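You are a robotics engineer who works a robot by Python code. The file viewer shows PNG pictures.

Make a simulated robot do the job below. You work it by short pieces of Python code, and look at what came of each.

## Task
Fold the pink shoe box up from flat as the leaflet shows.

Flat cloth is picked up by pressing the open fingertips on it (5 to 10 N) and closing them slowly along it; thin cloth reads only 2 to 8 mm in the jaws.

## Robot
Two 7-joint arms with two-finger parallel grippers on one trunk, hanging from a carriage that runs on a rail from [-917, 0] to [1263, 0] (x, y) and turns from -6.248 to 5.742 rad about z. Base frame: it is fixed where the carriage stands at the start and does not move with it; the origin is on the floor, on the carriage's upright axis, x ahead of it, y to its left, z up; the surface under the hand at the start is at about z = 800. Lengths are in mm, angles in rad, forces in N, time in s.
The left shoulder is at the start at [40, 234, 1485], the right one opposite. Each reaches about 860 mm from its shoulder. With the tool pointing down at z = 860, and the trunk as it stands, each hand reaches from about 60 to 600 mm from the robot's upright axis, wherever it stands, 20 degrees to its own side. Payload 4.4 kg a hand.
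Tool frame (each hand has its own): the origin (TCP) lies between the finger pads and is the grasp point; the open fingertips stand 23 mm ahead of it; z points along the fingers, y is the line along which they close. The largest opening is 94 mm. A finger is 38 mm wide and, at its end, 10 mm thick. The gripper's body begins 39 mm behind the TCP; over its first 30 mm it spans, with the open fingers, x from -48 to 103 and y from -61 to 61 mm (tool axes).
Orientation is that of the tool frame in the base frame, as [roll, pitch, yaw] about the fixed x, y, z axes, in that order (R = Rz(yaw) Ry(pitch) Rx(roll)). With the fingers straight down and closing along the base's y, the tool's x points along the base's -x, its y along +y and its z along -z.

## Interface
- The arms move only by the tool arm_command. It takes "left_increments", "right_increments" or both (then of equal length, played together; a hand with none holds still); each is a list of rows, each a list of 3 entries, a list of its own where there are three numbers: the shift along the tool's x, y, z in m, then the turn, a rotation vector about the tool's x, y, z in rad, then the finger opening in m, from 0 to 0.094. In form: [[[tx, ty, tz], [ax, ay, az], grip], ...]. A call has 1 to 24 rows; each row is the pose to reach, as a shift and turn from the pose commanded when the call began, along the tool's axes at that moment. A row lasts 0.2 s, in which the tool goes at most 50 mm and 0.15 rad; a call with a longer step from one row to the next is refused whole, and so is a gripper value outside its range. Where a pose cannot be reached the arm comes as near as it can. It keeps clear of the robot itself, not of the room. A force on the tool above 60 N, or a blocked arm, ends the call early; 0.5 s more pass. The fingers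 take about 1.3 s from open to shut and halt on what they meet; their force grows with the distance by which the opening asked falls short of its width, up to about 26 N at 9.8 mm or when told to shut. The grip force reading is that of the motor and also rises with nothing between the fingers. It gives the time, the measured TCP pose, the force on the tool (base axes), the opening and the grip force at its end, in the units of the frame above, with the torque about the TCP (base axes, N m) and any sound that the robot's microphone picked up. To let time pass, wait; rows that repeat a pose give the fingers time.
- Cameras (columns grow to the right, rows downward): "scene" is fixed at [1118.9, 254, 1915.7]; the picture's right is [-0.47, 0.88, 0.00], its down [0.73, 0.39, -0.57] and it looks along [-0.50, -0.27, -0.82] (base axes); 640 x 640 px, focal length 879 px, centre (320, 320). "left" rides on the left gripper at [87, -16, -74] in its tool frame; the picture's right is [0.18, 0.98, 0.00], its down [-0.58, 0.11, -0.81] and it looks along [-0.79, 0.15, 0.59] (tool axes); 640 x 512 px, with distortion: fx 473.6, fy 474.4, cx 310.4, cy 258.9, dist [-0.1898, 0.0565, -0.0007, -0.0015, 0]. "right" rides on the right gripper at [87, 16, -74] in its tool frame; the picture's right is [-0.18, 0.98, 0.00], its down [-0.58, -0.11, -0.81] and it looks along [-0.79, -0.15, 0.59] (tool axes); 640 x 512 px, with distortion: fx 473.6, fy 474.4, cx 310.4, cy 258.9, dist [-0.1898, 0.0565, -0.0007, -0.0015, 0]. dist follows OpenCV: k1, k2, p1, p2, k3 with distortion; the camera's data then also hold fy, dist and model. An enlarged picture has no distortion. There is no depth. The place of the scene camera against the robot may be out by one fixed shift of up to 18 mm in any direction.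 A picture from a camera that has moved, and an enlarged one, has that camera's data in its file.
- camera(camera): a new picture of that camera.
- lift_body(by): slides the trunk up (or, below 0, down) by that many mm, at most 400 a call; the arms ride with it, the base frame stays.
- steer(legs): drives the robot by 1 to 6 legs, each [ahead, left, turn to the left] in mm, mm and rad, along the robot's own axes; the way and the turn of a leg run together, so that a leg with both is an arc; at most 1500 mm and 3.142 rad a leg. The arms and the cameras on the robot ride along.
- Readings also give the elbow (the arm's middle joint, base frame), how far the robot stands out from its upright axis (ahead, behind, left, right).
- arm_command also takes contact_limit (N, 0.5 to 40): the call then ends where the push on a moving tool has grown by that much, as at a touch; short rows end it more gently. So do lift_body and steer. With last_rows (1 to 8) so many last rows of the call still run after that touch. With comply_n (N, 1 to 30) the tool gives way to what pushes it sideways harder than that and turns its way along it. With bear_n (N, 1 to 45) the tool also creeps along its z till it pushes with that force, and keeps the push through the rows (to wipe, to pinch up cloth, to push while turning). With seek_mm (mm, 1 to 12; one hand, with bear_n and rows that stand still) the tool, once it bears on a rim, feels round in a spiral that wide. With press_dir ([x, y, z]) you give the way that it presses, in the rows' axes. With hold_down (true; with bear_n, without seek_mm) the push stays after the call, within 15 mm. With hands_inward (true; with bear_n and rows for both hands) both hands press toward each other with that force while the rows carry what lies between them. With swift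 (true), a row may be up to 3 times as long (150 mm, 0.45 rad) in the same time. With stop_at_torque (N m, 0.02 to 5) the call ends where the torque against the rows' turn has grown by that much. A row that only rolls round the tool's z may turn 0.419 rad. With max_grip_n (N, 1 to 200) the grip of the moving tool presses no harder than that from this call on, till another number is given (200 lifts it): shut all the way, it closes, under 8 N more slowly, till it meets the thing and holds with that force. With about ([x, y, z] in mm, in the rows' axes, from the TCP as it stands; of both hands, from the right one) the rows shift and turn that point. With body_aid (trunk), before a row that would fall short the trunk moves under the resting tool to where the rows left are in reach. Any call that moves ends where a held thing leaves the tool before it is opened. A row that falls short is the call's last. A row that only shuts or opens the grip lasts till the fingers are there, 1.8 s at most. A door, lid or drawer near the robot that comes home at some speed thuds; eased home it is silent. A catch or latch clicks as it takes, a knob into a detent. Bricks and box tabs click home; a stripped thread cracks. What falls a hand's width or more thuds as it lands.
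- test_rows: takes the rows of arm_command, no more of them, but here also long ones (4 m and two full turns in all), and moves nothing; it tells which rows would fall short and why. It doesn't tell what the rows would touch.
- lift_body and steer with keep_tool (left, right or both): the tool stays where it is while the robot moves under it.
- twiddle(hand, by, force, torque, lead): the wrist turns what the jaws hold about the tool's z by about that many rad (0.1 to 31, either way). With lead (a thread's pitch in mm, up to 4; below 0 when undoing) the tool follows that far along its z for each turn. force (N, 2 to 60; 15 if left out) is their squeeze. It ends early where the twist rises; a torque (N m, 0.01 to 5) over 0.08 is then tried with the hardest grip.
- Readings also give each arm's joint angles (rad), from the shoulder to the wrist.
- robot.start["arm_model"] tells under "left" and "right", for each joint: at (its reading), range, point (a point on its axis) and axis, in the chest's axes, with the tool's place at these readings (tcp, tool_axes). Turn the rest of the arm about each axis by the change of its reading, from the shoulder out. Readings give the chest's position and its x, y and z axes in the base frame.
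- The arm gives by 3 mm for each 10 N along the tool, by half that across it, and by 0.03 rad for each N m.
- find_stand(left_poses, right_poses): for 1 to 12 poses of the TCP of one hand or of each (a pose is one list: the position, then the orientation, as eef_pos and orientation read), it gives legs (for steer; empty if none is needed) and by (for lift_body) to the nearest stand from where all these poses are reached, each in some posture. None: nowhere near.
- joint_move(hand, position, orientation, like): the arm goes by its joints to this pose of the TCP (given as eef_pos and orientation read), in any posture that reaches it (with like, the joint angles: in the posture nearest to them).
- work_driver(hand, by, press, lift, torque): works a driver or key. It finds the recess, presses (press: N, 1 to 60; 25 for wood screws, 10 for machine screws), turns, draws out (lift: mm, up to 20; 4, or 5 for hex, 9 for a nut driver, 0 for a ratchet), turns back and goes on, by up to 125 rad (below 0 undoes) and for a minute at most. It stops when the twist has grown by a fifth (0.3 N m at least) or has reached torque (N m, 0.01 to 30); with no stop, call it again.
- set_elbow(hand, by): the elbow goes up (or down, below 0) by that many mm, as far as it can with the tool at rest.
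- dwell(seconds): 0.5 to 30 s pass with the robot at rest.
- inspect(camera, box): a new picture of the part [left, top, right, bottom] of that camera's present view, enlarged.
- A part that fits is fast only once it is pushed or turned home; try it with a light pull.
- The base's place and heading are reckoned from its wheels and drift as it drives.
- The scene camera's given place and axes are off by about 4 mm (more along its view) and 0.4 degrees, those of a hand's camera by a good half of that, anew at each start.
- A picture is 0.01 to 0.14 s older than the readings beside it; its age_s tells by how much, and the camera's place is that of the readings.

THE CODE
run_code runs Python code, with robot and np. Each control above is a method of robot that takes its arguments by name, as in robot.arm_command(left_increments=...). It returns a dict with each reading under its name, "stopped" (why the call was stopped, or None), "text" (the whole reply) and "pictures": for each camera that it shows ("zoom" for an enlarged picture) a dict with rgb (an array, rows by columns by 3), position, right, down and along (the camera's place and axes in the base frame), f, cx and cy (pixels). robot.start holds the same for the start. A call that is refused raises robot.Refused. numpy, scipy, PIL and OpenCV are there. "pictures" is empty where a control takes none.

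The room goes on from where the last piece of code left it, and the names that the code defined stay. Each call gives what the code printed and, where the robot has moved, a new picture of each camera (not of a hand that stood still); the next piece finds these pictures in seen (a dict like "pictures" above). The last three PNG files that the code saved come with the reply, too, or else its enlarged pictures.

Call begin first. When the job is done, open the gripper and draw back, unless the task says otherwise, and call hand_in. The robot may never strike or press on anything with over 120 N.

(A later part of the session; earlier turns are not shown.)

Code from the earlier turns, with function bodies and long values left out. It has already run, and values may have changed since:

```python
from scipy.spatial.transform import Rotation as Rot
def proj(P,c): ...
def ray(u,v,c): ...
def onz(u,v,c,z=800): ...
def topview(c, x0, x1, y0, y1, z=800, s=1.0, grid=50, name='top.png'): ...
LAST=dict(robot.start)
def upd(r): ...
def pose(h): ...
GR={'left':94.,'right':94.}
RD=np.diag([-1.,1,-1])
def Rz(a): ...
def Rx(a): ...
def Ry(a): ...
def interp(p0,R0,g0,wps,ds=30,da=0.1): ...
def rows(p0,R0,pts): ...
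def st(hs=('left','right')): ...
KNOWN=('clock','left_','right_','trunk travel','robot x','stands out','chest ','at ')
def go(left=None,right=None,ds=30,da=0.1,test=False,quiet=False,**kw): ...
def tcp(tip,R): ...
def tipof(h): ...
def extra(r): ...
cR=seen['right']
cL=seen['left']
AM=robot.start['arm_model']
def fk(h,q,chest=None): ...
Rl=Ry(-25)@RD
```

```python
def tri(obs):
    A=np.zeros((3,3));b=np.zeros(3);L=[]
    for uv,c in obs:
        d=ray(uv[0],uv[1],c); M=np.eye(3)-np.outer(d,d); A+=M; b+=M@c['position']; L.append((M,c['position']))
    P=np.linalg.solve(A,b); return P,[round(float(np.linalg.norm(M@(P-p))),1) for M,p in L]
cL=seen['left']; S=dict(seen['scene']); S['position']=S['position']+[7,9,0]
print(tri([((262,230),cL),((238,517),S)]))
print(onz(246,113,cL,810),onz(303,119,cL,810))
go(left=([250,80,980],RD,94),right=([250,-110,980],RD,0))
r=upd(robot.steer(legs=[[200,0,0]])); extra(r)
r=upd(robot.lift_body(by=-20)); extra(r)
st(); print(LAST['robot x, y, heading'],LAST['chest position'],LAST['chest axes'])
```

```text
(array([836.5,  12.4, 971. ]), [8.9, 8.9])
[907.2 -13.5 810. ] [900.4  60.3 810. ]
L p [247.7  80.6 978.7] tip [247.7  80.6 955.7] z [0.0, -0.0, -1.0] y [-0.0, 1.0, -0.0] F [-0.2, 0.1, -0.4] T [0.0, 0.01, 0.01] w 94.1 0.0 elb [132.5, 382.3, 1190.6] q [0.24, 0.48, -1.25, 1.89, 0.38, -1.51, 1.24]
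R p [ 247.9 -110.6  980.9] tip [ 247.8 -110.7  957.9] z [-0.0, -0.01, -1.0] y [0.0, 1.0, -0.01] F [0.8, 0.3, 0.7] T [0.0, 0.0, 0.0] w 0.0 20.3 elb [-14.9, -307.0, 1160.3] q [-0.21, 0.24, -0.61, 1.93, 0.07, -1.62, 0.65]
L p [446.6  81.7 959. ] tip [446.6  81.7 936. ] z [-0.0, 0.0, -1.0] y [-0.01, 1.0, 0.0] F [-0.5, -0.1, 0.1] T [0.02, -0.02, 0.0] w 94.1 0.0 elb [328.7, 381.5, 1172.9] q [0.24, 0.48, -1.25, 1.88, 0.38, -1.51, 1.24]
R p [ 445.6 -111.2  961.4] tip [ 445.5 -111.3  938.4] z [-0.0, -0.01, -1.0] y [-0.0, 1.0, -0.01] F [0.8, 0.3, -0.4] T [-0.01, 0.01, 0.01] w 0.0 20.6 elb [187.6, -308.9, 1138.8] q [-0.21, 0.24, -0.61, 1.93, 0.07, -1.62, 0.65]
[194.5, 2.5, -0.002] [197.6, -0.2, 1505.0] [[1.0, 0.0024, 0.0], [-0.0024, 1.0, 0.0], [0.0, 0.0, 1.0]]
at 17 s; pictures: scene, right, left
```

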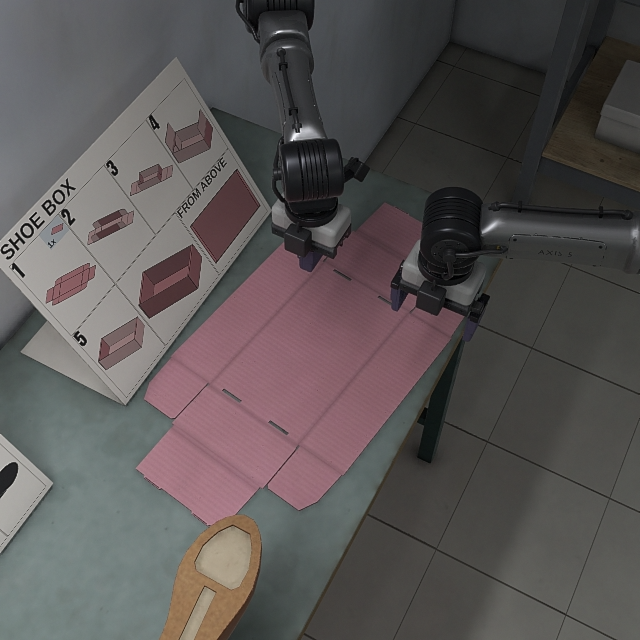

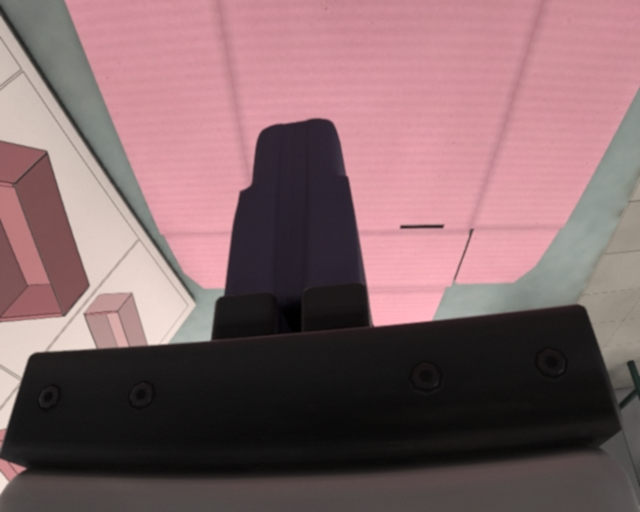

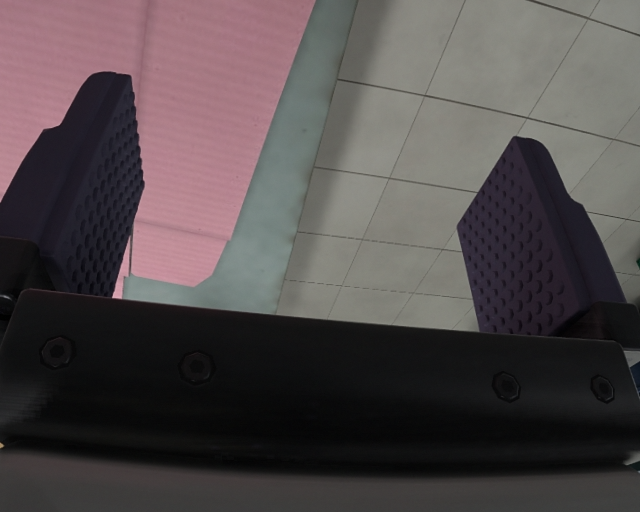

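```python
_go=go
def go(left=None,right=None,settle=1,**kw):
    def f(w):
        if w is None: return None
        if isinstance(w,tuple): w=[w]
        return list(w)+([(None,None,None,settle)] if settle else [])
    return _go(f(left),f(right),**kw)
go(left=([450,160,960],RD,0))
Rb=Rz(-8.7)@RD
go(right=[([503,-83,900],Rb,94),([503,-83,840],Rb,94)])
go(right=([503,-83,815],Rb,94),ds=2,contact_limit=3,settle=0)
r=upd(robot.dwell(seconds=0.5)); st(['right'])
```

```text
L p [450.9 160.8 960.4] tip [450.9 160.8 937.4] z [-0.0, -0.0, -1.0] y [0.0, 1.0, -0.0] F [-0.1, 0.8, -0.7] T [0.0, 0.0, 0.01] w 18.6 0.0 elb [313.2, 449.5, 1203.3] q [0.21, 0.68, -1.19, 1.96, 0.44, -1.4, 1.16]
R p [504.4 -81.5 838. ] tip [504.3 -81.5 815. ] z [-0.0, 0.0, -1.0] y [0.15, 0.99, 0.0] F [-1.0, 0.5, -0.1] T [-0.02, -0.01, 0.03] w 93.7 0.1 elb [247.9, -242.4, 1132.8] q [-0.04, 0.07, -0.57, 1.33, 0.04, -1.26, 0.72]
  >> stopped in row 9 (right hand): the force on the tool changed by as much as was asked; the commanded pose now lies on the row's line, as far along as the tool got ["stopped in row 9 (right hand): the force on the tool changed by as much as was asked; the commanded pose now lies on the row's line, as far along as the tool got"]
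R p [503.8 -84.5 825.7] tip [503.8 -84.5 802.7] z [-0.0, 0.0, -1.0] y [0.15, 0.99, 0.0] F [-0.1, 0.5, 0.6] T [0.03, 0.01, 0.02] w 93.7 0.4 elb [250.0, -239.5, 1128.4] q [-0.03, 0.06, -0.57, 1.28, 0.04, -1.22, 0.71]
R p [501.9 -84.7 825.5] tip [501.8 -84.7 802.5] z [-0.0, 0.0, -1.0] y [0.15, 0.99, 0.0] F [-0.3, -0.7, 0.8] T [0.01, -0.04, 0.01] w 93.7 0.0 elb [249.2, -242.1, 1127.8] q [-0.04, 0.06, -0.57, 1.28, 0.04, -1.22, 0.71]
at 22 s; pictures: scene, right, left
```

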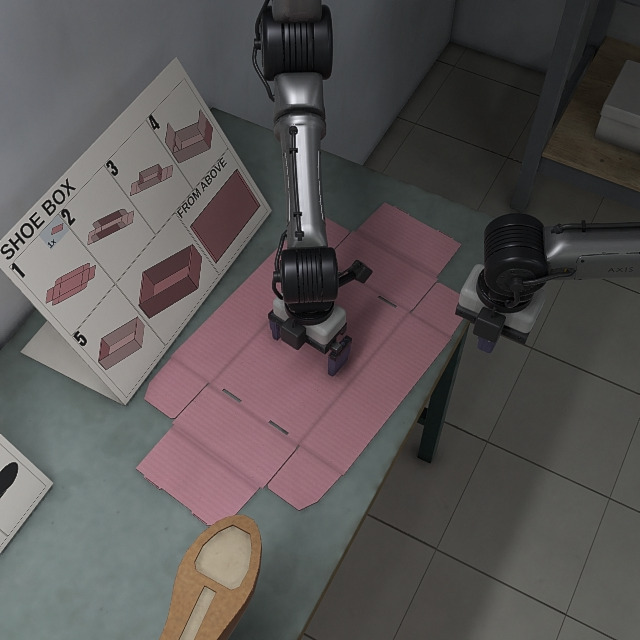

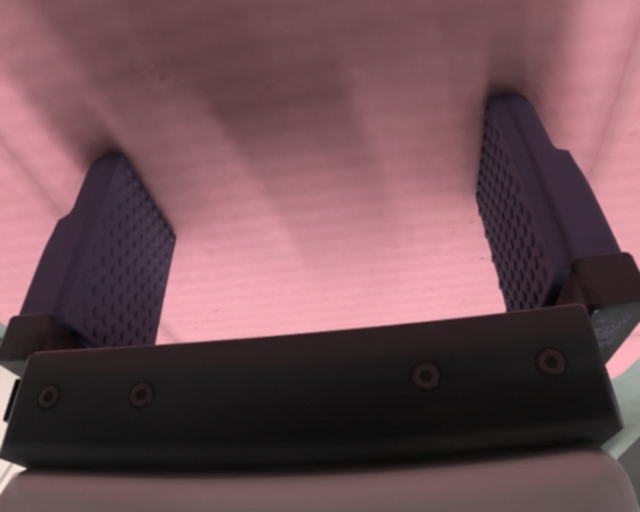

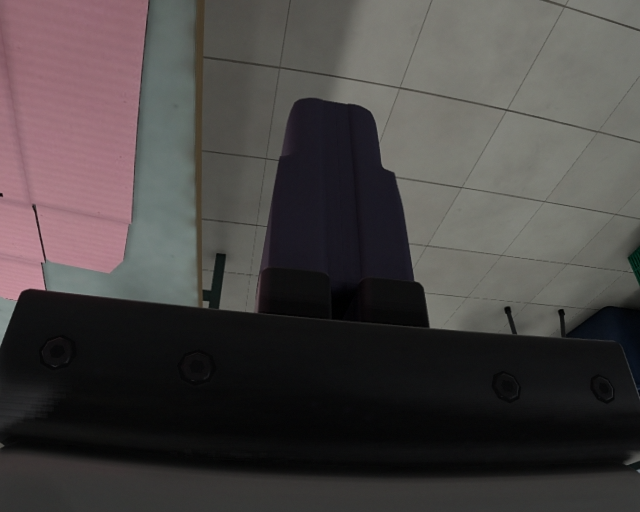

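```python
CMD={'left':(np.array([450.,160,960]),RD.copy()),'right':(np.array([503.,-83.5,825.6]),Rb.copy())}
def sync(h): CMD[h]=pose(h)
def go(left=None,right=None,ds=30,da=0.1,test=False,quiet=False,settle=1,**kw):
    plan={}
    for h,w in (('left',left),('right',right)):
        if w is None: continue
        if isinstance(w,tuple): w=[w]
        w=list(w)+([(None,None,None,settle)] if settle else [])
        plan[h]=interp(*CMD[h],GR[h],w,ds,da)
    n=max(len(v) for v in plan.values())
    for h in plan: plan[h]+= [plan[h][-1]]*(n-len(plan[h]))
    if test:
        idx=np.unique(np.round(np.linspace(0,n-1,min(n,24))).astype(int))
        r=robot.test_rows(**{h+'_increments':rows(*CMD[h],[plan[h][i] for i in idx]) for h in plan}); print(r['text']); return r
    for i in range(0,n,24):
        a={h+'_increments':rows(*CMD[h],plan[h][i:i+24]) for h in plan}
        r=upd(robot.arm_command(**a,**kw)); extra(r)
        bad=r.get('stopped') or 'out of reach' in r['text'] or 'short by' in r['text']
        for h in plan:
            seg=[(CMD[h][0],CMD[h][1],GR[h])]+plan[h][i:i+24]; e=seg[-1]
            pm,Rm=pose(h)
            if bad and "on the row's line" in str(r.get('stopped')):
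                best=None
                for a0,a1 in zip(seg[:-1],seg[1:]):
                    for t in np.linspace(0,1,11):
                        p=a0[0]+(a1[0]-a0[0])*t; R=a0[1]@Rot.from_rotvec(Rot.from_matrix(a0[1].T@a1[1]).as_rotvec()*t).as_matrix()
                        c=np.linalg.norm(p-pm)**2+(150*Rot.from_matrix(R.T@Rm).magnitude())**2
                        if best is None or c<best[0]: best=(c,p,R,a1[2])
                CMD[h]=(best[1],best[2]); GR[h]=best[3]
            elif bad or 'comply_n' in kw: CMD[h]=(pm,Rm); GR[h]=e[2]
            elif 'bear_n' in kw:
                d=e[1][:,2] if 'press_dir' not in kw else seg[0][1]@np.array(kw['press_dir'],float)/np.linalg.norm(kw['press_dir'])
                CMD[h]=(e[0]+d*((pm-e[0])@d),e[1]); GR[h]=e[2]
            else: CMD[h]=(e[0],e[1]); GR[h]=e[2]
        if bad: break
    if not quiet:
        st(list(plan))
        for h in plan: print('   err',pose(h)[0]-CMD[h][0],np.round(Rot.from_matrix(pose(h)[1]@CMD[h][1].T).as_rotvec(),3).tolist())
    return r
go(left=([450,220,960],RD,0))
go(right=(None,None,None,2),bear_n=6)
z=CMD['right'][0][2]
go(right=([485,-15,z],RD,94),ds=5,bear_n=6)
```

```text
L p [449.9 223.1 963.8] tip [449.9 223.  940.8] z [-0.0, -0.0, -1.0] y [0.0, 1.0, -0.0] F [0.4, -0.2, 0.0] T [-0.02, 0.01, -0.01] w 0.4 14.8 elb [299.4, 491.6, 1236.4] q [0.18, 0.83, -1.15, 1.99, 0.5, -1.3, 1.1]
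   err [-0.1  3.1  3.8] [-0.004, 0.0, -0.004]
R p [502.2 -84.4 825.3] tip [502.1 -84.4 802.3] z [-0.0, 0.0, -1.0] y [0.15, 0.99, 0.0] F [-2.1, -1.4, 5.3] T [-0.01, 0.0, 0.0] w 93.4 0.1 elb [252.2, -239.0, 1132.0] q [-0.03, 0.06, -0.57, 1.28, 0.04, -1.22, 0.71]
   err [-0.8 -0.9  0. ] [0.002, 0.003, -0.001]
R p [484.4 -15.3 825.4] tip [484.4 -15.3 802.4] z [-0.0, 0.0, -1.0] y [-0.0, 1.0, 0.0] F [1.7, -1.8, 6.2] T [-0.1, -0.05, 0.01] w 93.4 0.1 elb [257.5, -203.1, 1132.2] q [-0.02, -0.03, -0.67, 1.2, -0.04, -1.21, 0.68]
   err [-0.6 -0.3  0. ] [0.001, 0.0, 0.0]
at 28 s; pictures: scene, right, left
```

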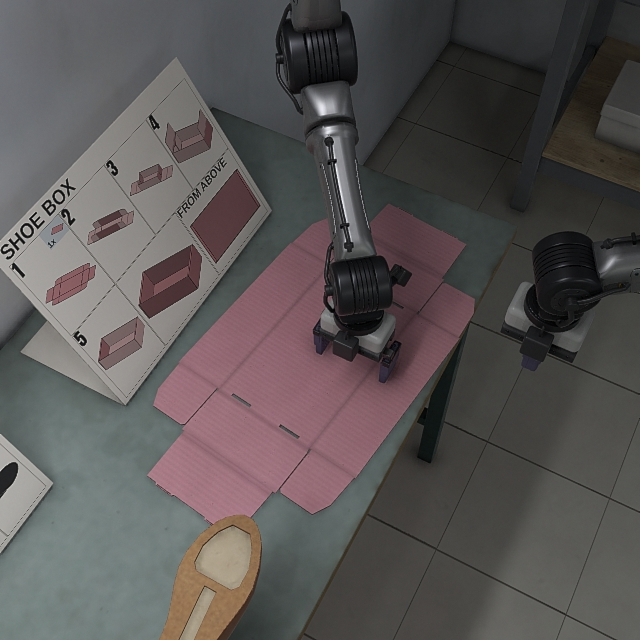

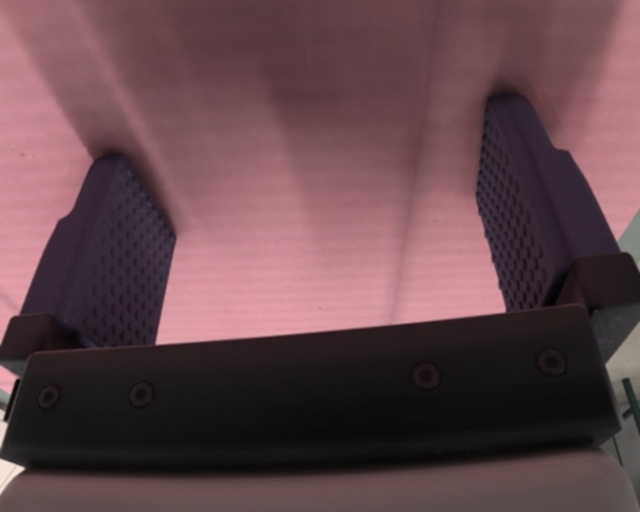

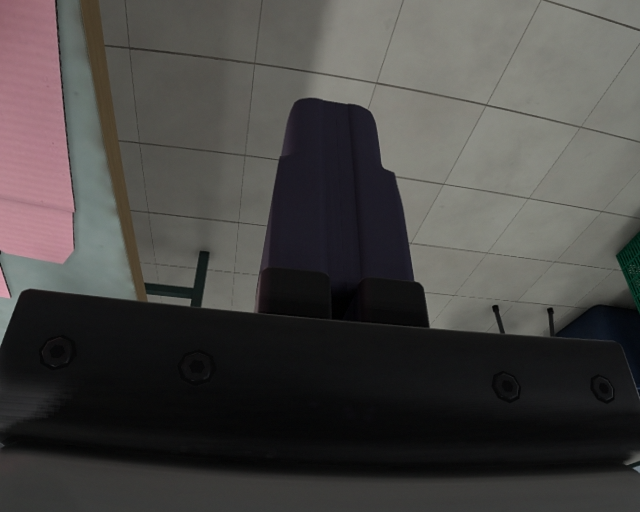

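```python
go(right=[([485,-15,860],RD,94),([380,-130,960],RD,0)])
SOFF=np.array([7.,9,0])
def scene(box=None):
    r=robot.camera(camera='scene') if box is None else robot.inspect(camera='scene',box=box)
    c=dict(r['pictures']['scene' if box is None else 'zoom']); c['position']=c['position']+SOFF; return c
S=scene(); topview(S,100,900,-330,200,z=802,s=1.4);
```

```text
R p [ 378.5 -130.6  958.4] tip [ 378.6 -130.7  935.4] z [0.0, -0.0, -1.0] y [0.0, 1.0, -0.0] F [0.1, 0.1, -0.5] T [0.01, -0.04, 0.01] w 0.0 19.6 elb [121.8, -327.3, 1161.5] q [-0.4, 0.3, -0.59, 2.04, 0.0, -1.54, 0.66]
   err [-1.5 -0.6 -1.6] [-0.004, -0.005, -0.0]
at 30 s; pictures: scene, right, top.png
```

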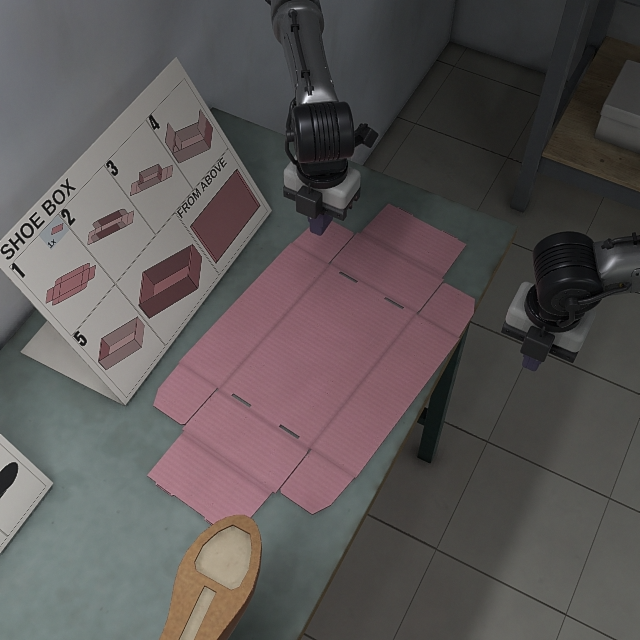

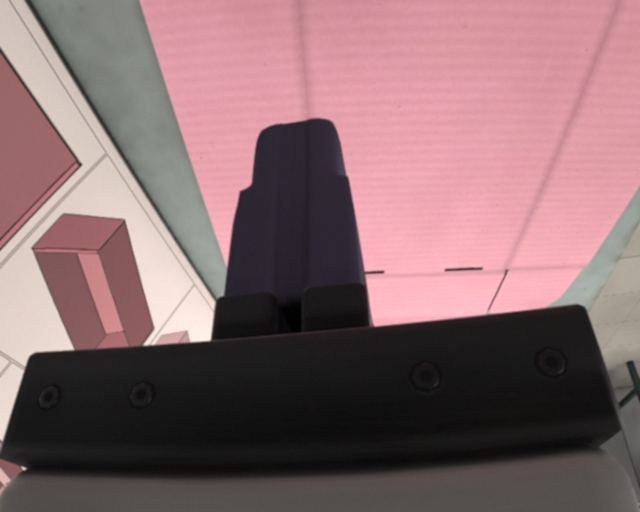

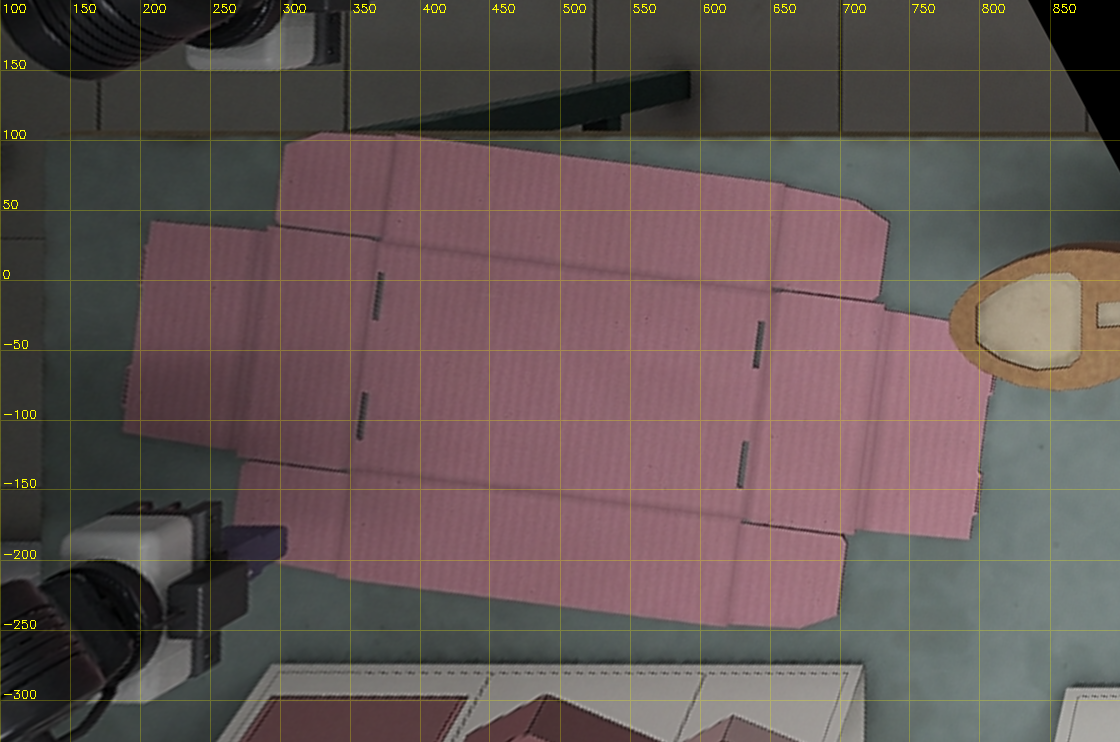

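```python
def lf_clear(h):
    # distance of arm points to the leaflet's front plane / top
    p,R,pts=fk(h,LAST[h+'_joint angles']); out=[]
    A=np.array([-275.,800]);B=np.array([-421.,1059])
    for a,b in ((pts[1],pts[3]),(pts[3],pts[5]),(pts[5],pts[6])):
        best=1e9
        for t in np.linspace(0,1,11):
            q=a+(b-a)*t; s=np.clip((q[1:]-A)@(B-A)/((B-A)@(B-A)),0,1)
            dx=max(294-q[0],0,q[0]-717); best=min(best,np.hypot(np.linalg.norm(q[1:]-A-s*(B-A)),dx))
        out.append(round(best))
    return out
Rb=Rz(-7)@RD
go(right=[([520,-200,900],Rb,0)]); print(lf_clear('right'))
go(right=[([520,-251,835],Rb,0)],ds=15); print(lf_clear('right'))
S=scene([180,210,330,360])
```

```text
R p [ 518.3 -198.9  900. ] tip [ 518.4 -198.9  877. ] z [0.0, -0.0, -1.0] y [0.13, 0.99, -0.0] F [-0.1, -0.9, 0.0] T [0.02, 0.0, 0.02] w 0.0 20.2 elb [227.4, -328.3, 1141.0] q [-0.11, 0.29, -0.43, 1.64, 0.22, -1.41, 0.56]
   err [-1.7  1.1  0. ] [-0.001, -0.003, -0.003]
[141, 134, 167]
R p [ 518.3 -251.6  835.1] tip [ 518.4 -251.5  812.1] z [0.0, 0.0, -1.0] y [0.12, 0.99, 0.0] F [-0.9, 1.0, 1.1] T [0.01, 0.01, -0.01] w 0.0 20.0 elb [241.9, -339.9, 1144.4] q [-0.08, 0.32, -0.4, 1.38, 0.28, -1.19, 0.46]
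   err [-1.7 -0.6  0.1] [0.003, -0.004, -0.0]
[130, 114, 90]
at 33 s; pictures: scene, right, 046_zoom.png
```

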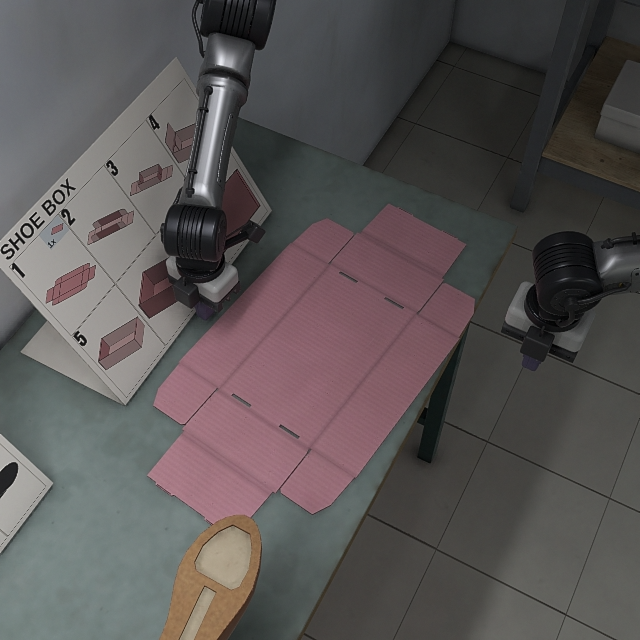

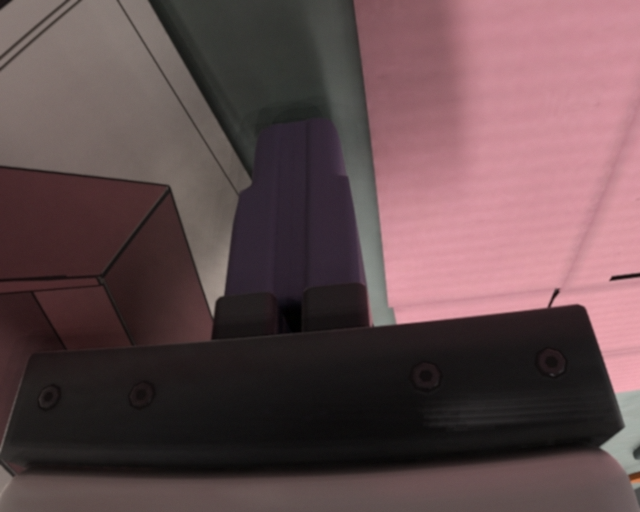

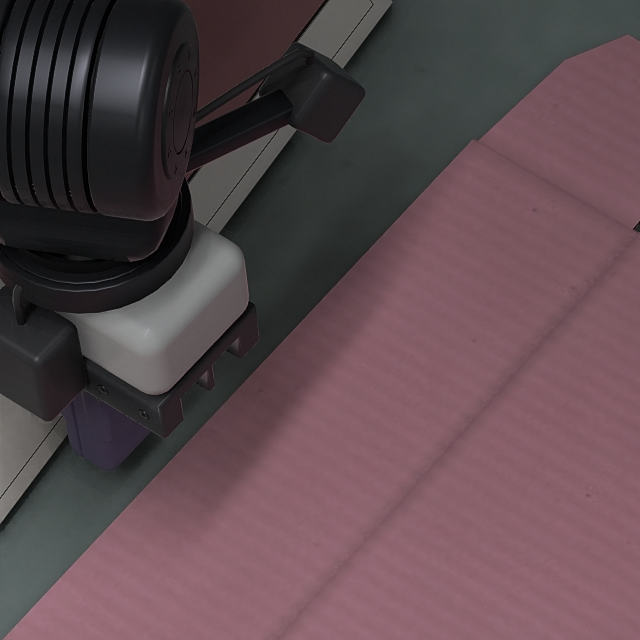

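```python
go(right=([520,-251,815],Rb,0),ds=1.5,contact_limit=2.5,settle=0)
go(right=(None,None,None,2),bear_n=2)
z=CMD['right'][0][2]
go(right=([522,-210,z],Rz(-4)@RD,0),ds=4,bear_n=2)
S=scene(); topview(S,100,900,-330,200,z=802,s=1.4);
```

```text
>> stopped in row 10 (right hand): the force on the tool changed by as much as was asked; the commanded pose now lies on the row's line, as far along as the tool got ["stopped in row 10 (right hand): the force on the tool changed by as much as was asked; the commanded pose now lies on the row's line, as far along as the tool got"]
R p [ 518.3 -250.5  823.2] tip [ 518.4 -250.4  800.2] z [0.0, 0.0, -1.0] y [0.12, 0.99, 0.0] F [0.1, -0.1, 0.1] T [-0.04, 0.0, 0.0] w 0.0 20.2 elb [243.5, -335.5, 1140.2] q [-0.06, 0.3, -0.4, 1.32, 0.28, -1.15, 0.45]
   err [-1.7  0.5  0.1] [0.002, -0.002, -0.002]
R p [ 518.2 -250.6  823.2] tip [ 518.3 -250.6  800.2] z [0.0, 0.0, -1.0] y [0.12, 0.99, 0.0] F [1.3, 0.7, 3.2] T [-0.03, 0.04, -0.01] w 0.0 19.9 elb [243.4, -336.1, 1144.1] q [-0.06, 0.3, -0.4, 1.32, 0.28, -1.15, 0.45]
   err [-1.8  0.4  0. ] [0.002, -0.004, -0.002]
R p [ 519.8 -209.5  822.7] tip [ 519.8 -209.5  799.7] z [0.0, -0.0, -1.0] y [0.07, 1.0, -0.0] F [-0.6, 0.3, -0.8] T [-0.02, -0.01, 0.01] w 0.0 20.3 elb [251.4, -311.8, 1137.2] q [-0.04, 0.25, -0.45, 1.32, 0.22, -1.18, 0.46]
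   err [-2.2  0.5  0. ] [-0.001, -0.001, 0.001]
at 39 s; pictures: scene, right, top.png
```

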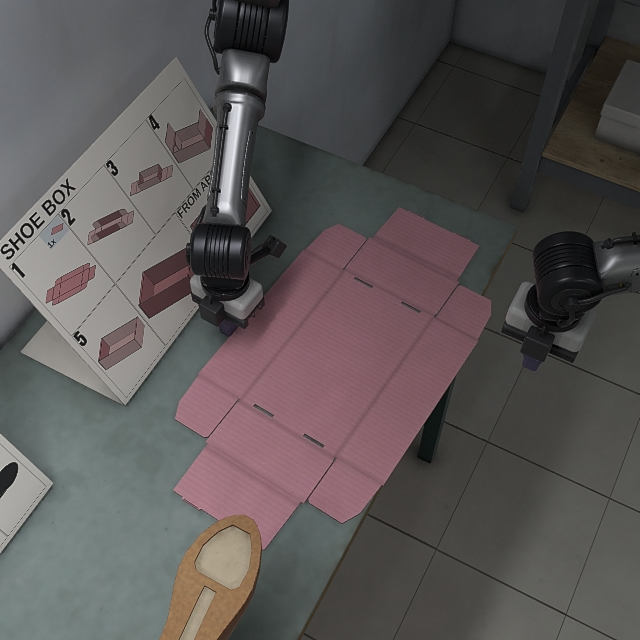

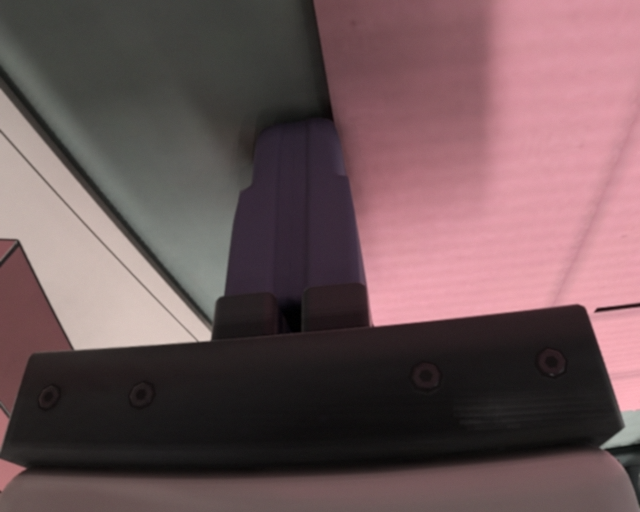

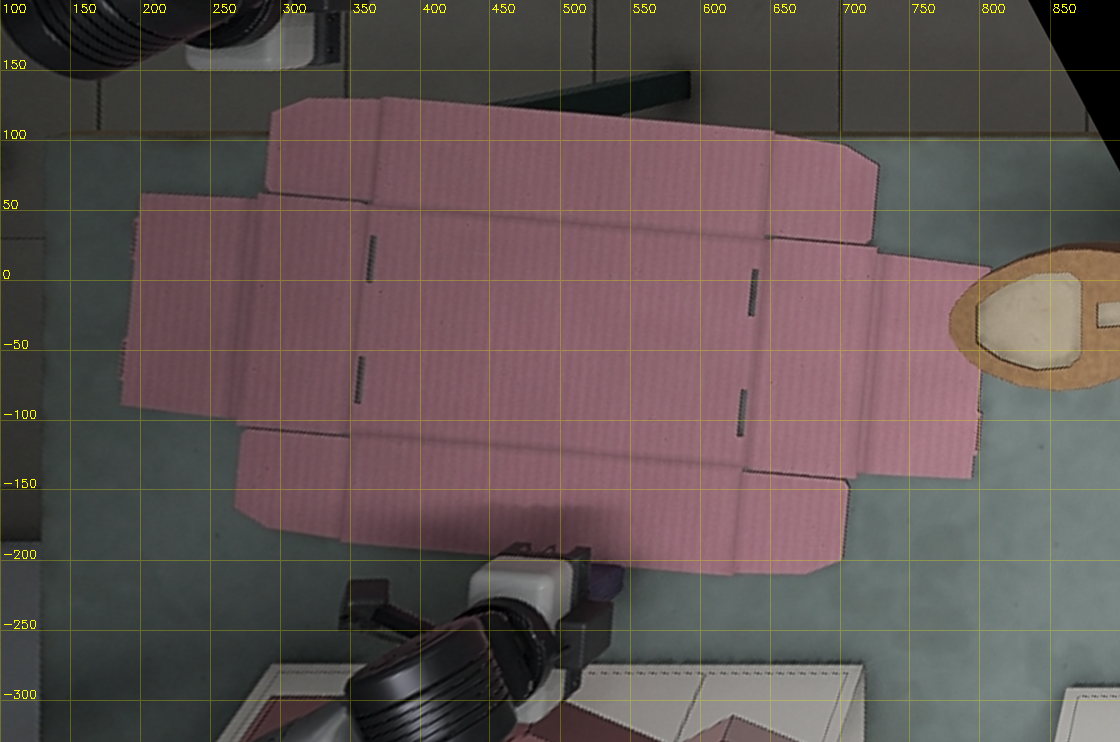

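```python
go(right=[([522,-215,827],Rz(-4)@RD,0),([535,-215,827],Rz(-3)@RD,0),([535,-215,823.6],Rz(-3)@RD,0)],quiet=True)
go(right=([533,-180,823.4],RD,0),ds=4)
S=scene(); topview(S,100,900,-330,200,z=802,s=1.4);
```

```text
R p [ 532.1 -181.6  823.1] tip [ 532.2 -181.6  800.1] z [0.01, -0.0, -1.0] y [-0.0, 1.0, -0.0] F [1.1, -0.3, 0.2] T [-0.01, 0.0, 0.0] w 0.0 19.7 elb [265.4, -295.4, 1137.8] q [0.0, 0.21, -0.49, 1.28, 0.19, -1.18, 0.43]
   err [-0.9 -1.6 -0.3] [-0.002, -0.006, 0.001]
at 42 s; pictures: scene, right, top.png
```

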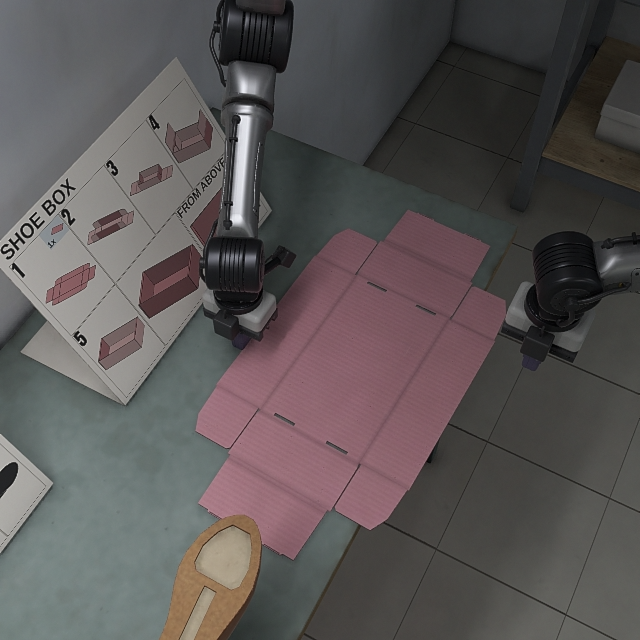

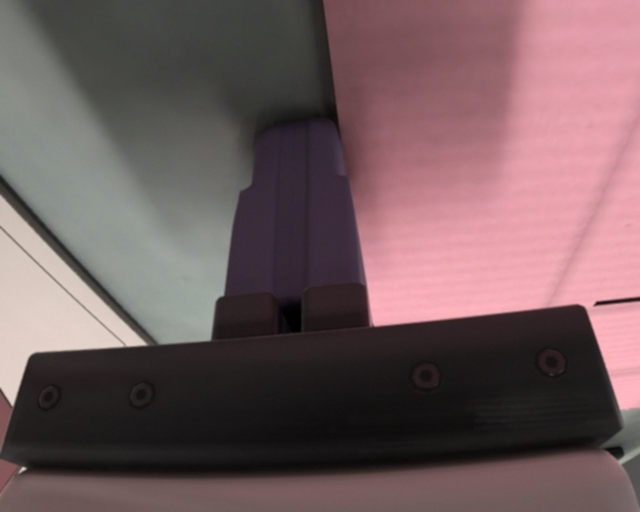

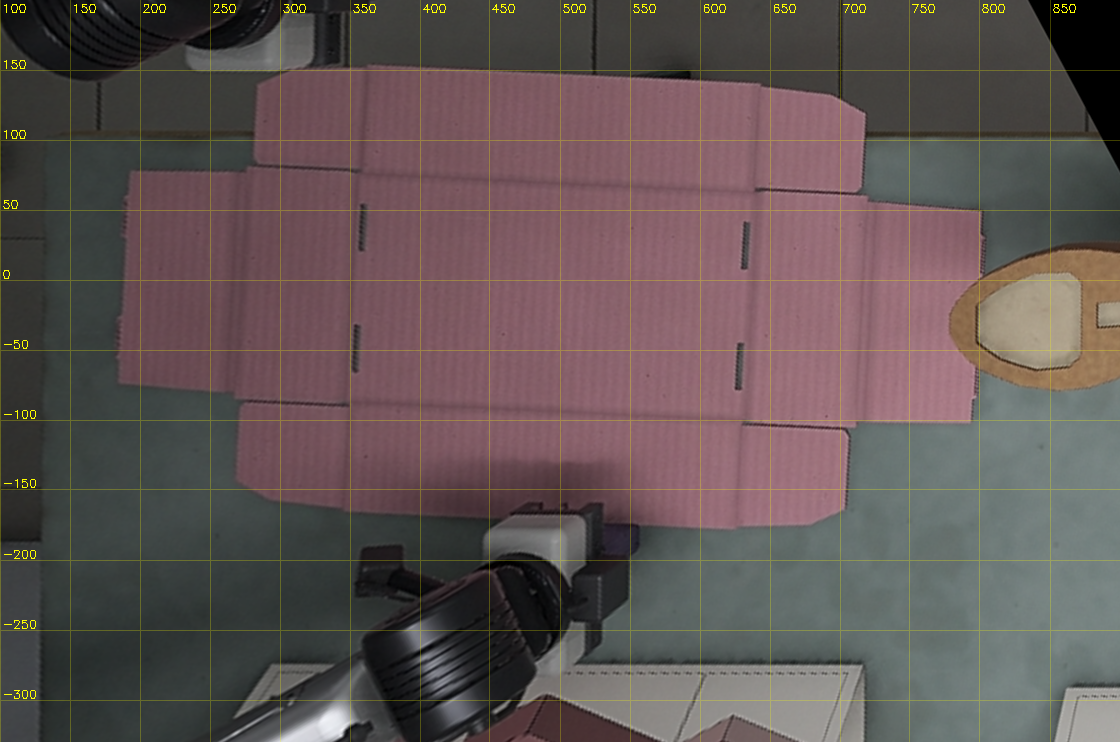

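```python
BX=[494.,-12.,-2.8]
HL,HW=141.5,83.5
def W(u,v,w): return np.array([BX[0],BX[1],800.])+Rz(BX[2])@np.array([u,v,w],float)
def RB(R): return Rz(BX[2])@R
def toB(p): return Rz(BX[2]).T@(np.array(p,float)-[BX[0],BX[1],800.])
def T(u,v,w,R,g=0,n=None):
    R=RB(R); o=(tcp(W(u,v,w),R),R,g)
    return o if n is None else o+(n,)
go(right=[([533,-186,830],RD,0),([520,-150,880],RD,0),T(0,-25,60,Rx(15)@RD)],quiet=True)
r=upd(robot.lift_body(by=-45)); extra(r)
for h in CMD: CMD[h]=(CMD[h][0]+[0,0,-45],CMD[h][1])
st()
RL=Rx(-65)@RD; print(RL[:,2])
go(left=[T(0,200,100,RL),T(0,185,-20,RL),T(0,140,-15,RL),T(0,140,30,RL),T(0,83,65,RL),T(0,45,50,RL)],test=True)
```

```text
L p [449.7 223.5 918.1] tip [449.7 223.5 895.1] z [-0.0, -0.0, -1.0] y [0.0, 1.0, -0.0] F [0.0, -0.2, 0.2] T [-0.01, 0.01, -0.01] w 0.4 14.4 elb [300.1, 492.0, 1194.4] q [0.18, 0.83, -1.15, 1.99, 0.5, -1.3, 1.1]
R p [489.3 -44.3 839.3] tip [489.7 -38.5 817. ] z [0.02, 0.25, -0.97] y [0.05, 0.97, 0.25] F [-0.9, 0.1, -0.7] T [-0.02, -0.03, 0.01] w 0.0 20.0 elb [217.4, -246.9, 1083.3] q [-0.13, 0.08, -0.54, 1.54, 0.22, -1.25, 0.54]
[ 0.  -0.9 -0.4]
every row is in reach
at 46 s; pictures: scene, right, left
```

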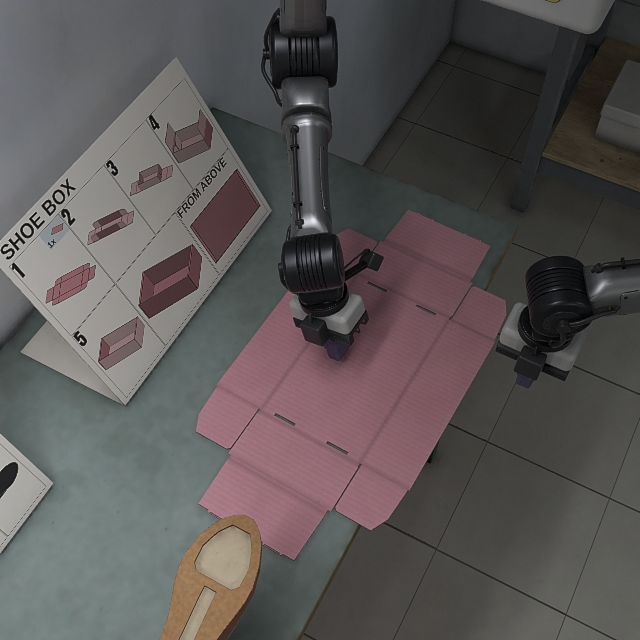

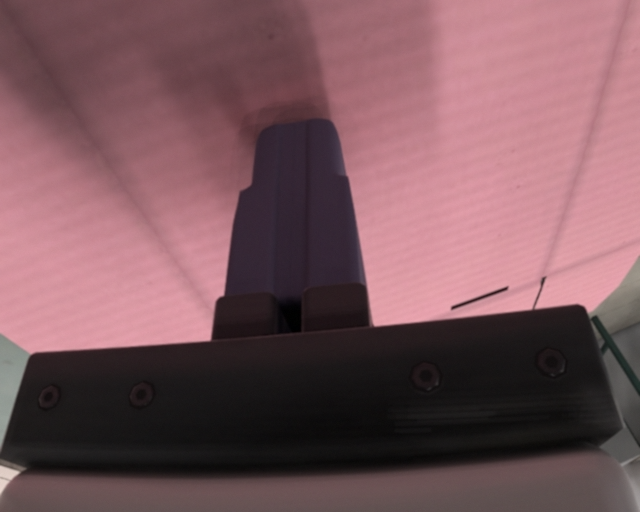

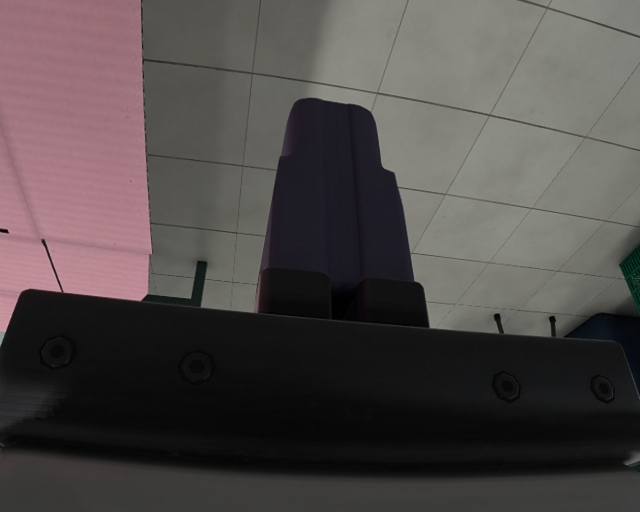

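```python
def hold(h,N=12,d=(0,0,-1)):
    R=CMD[h][1]; pd=(R.T@np.array(d,float)).tolist()
    return go(**{h:(None,None,None,3)},bear_n=N,hold_down=True,press_dir=pd)
go(right=[T(0,-10,8,Rx(15)@RD)],quiet=True,ds=10)
hold('right',12)
go(left=[T(0,210,90,RL),T(0,190,-18,RL),T(0,140,-16,RL)],ds=20)
r=upd(robot.dwell(seconds=1)); st()
```

```text
R p [490.2 -28.7 827.1] tip [490.6 -22.9 804.8] z [0.02, 0.25, -0.97] y [0.05, 0.97, 0.25] F [-3.4, -0.9, 12.5] T [-0.08, 0.06, -0.02] w 0.0 19.6 elb [225.4, -235.0, 1084.7] q [-0.11, 0.04, -0.55, 1.46, 0.2, -1.21, 0.55]
   err [-3.  -0.8  0. ] [-0.006, -0.003, -0.004]
L p [501.8 153.7 798.2] tip [500.8 132.9 788.5] z [-0.04, -0.91, -0.42] y [0.02, 0.42, -0.91] F [0.7, 7.9, -1.7] T [-0.05, -0.01, 0.11] w 0.4 14.7 elb [309.8, 365.6, 1119.8] q [0.16, 0.43, -0.86, 0.9, 2.09, -1.01, -0.7]
   err [-0.1  5.   4.5] [-0.002, 0.001, 0.002]
L p [501.8 153.4 798.3] tip [500.8 132.6 788.6] z [-0.04, -0.91, -0.42] y [0.02, 0.42, -0.91] F [0.2, 7.5, -0.5] T [-0.05, 0.0, 0.13] w 0.4 15.0 elb [312.4, 365.4, 1119.0] q [0.16, 0.43, -0.86, 0.9, 2.09, -1.01, -0.7]
R p [490.6 -28.9 827.1] tip [490.9 -23.2 804.8] z [0.01, 0.25, -0.97] y [0.05, 0.97, 0.25] F [-2.8, -4.6, 12.4] T [-0.13, 0.07, -0.03] w 0.0 20.3 elb [223.0, -235.6, 1083.8] q [-0.11, 0.04, -0.55, 1.46, 0.2, -1.21, 0.55]
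at 53 s; pictures: scene, right, left
```

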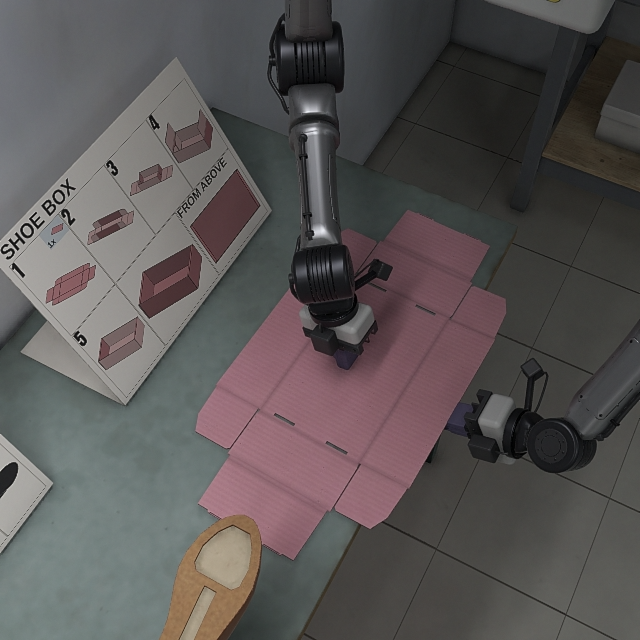

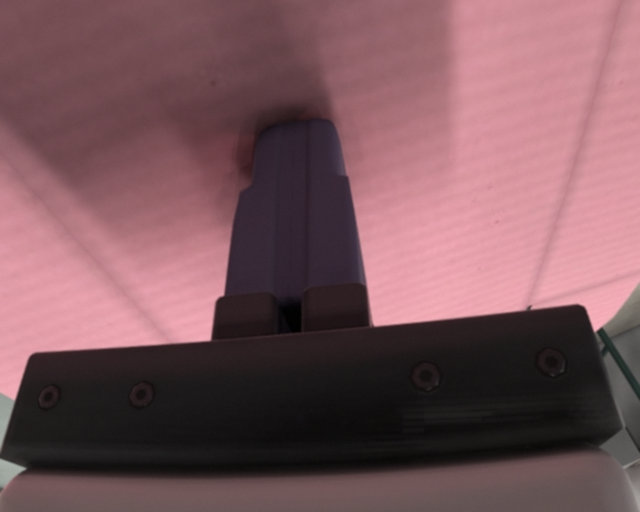

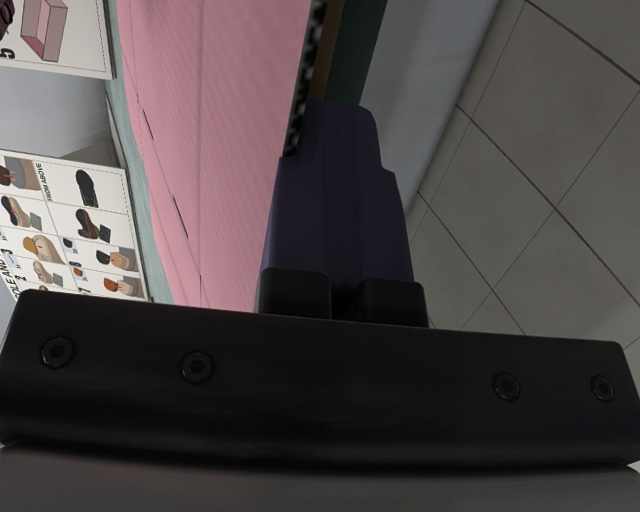

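```python
def support(R,m):
    # how far the shut finger's end reaches from the tip centre in direction m (box axes)
    x,y,z=R[:,0],R[:,1],R[:,2]; rr=2.5
    return max((sx*(19-rr)*x+sy*(10-rr)*y-rr*z)@m for sx in(-1,1) for sy in (-1,1))+rr
def wall_pt(side,th,r,R,u=0,gap=0):
    t=np.radians(th); e=np.array([0,side*np.cos(t),np.sin(t)]); n=np.array([0,side*np.sin(t),-np.cos(t)])
    c=np.array([u,side*HW,1.])+r*e+(support(R,-n)+1+gap)*n
    return T(*c,R)
def Fm(h,t=0.7):
    r=upd(robot.dwell(seconds=t)); return np.array(r[h+'_ft_force'])
CMD['left']=(CMD['left'][0]+[0,3,4],CMD['left'][1])
go(left=T(0,151,-11,RL),quiet=True); print(Fm('left'),toB(tipof('left')))
for ths in ([5,10,15,20],[25,30,35,40,45],[50,55,60,65,70],[75,80,85,90]):
    go(left=[wall_pt(1,t,66 if t<30 else 63,RL) for t in ths],quiet=True,ds=6)
    F=Fm('left'); t=np.radians(ths[-1]); print(ths[-1],F,'normal',F@RB(np.eye(3))@[0,np.sin(t),-np.cos(t)],toB(tipof('left')),LAST['right_ft_force'])
```

```text
[-1.3  0.3 -1.4] [  1.9 151.1 -10.9]
20 [ 1.8 -0.9 -3.5] normal 3.0115472258078704 [  0.4 147.9  10.4] [-4.2, -1.0, 11.2]
45 [ 1.6  6.3 -2.7] normal 6.413909849445367 [  0.7 139.5  39.1] [-2.5, -4.0, 11.5]
70 [ 2.3  3.9 -2.6] normal 4.655256991252149 [  0.4 112.9  56.9] [-3.4, -4.1, 11.3]
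90 [ 2.2  3.9 -4.2] normal 4.002813429181941 [ 0.5 90.9 63. ] [-2.2, -3.6, 11.1]
at 65 s; pictures: scene, right, left
```

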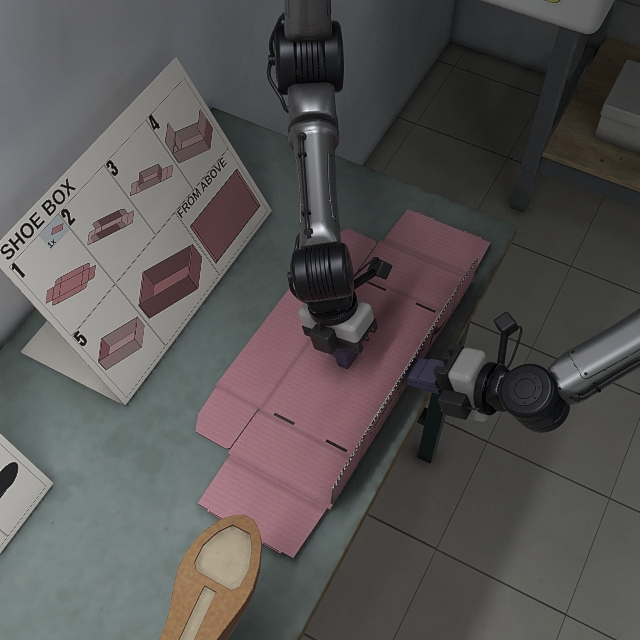

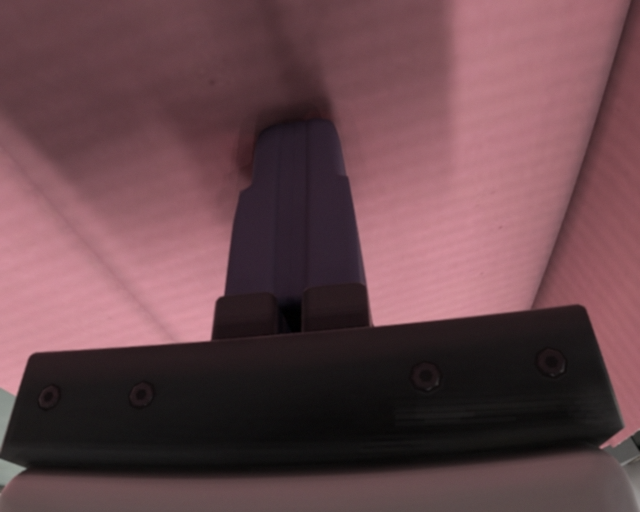

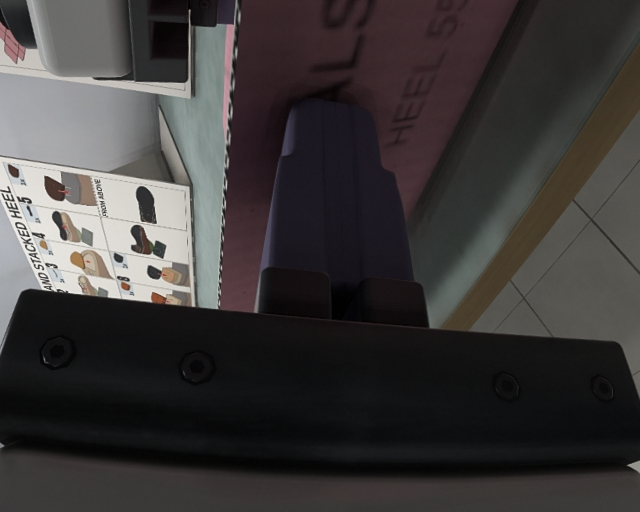

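```python
for th in (85,80,75,70,62,54,45):
    go(left=[wall_pt(1,th,63,RL)],quiet=True,ds=6)
    F=Fm('left'); t=np.radians(th); print(th,F,'normal',round(F@RB(np.eye(3))@[0,np.sin(t),-np.cos(t)],2),toB(tipof('left')),LAST['right_ft_force'])
S=scene([300,400,460,560])
```

```text
85 [-0.4  1.9 -2.8] normal 2.12 [-0.2 94.7 62.9] [-1.3, -2.9, 11.7]
80 [-1.2  2.  -1.8] normal 2.22 [ -0.1 100.2  61.9] [-1.3, -1.1, 12.1]
75 [ 2.3  1.2 -1.6] normal 1.68 [ -0.4 105.2  58.3] [-3.1, -0.8, 13.3]
70 [-0.5  2.4 -0.3] normal 2.33 [ -0.2 111.   57.5] [-3.1, -1.1, 12.4]
62 [-0.1  1.6  0.3] normal 1.27 [  0.1 119.2  53.1] [-1.7, -1.0, 11.8]
54 [0.7 0.  0.1] normal -0.03 [ -0.9 126.7  46.9] [-1.0, -0.8, 12.7]
45 [ 0.5 -0.4  0.3] normal -0.48 [  0.  133.9  37.8] [-1.4, -0.2, 13.1]
at 77 s; pictures: scene, right, left, 091_zoom.png
```

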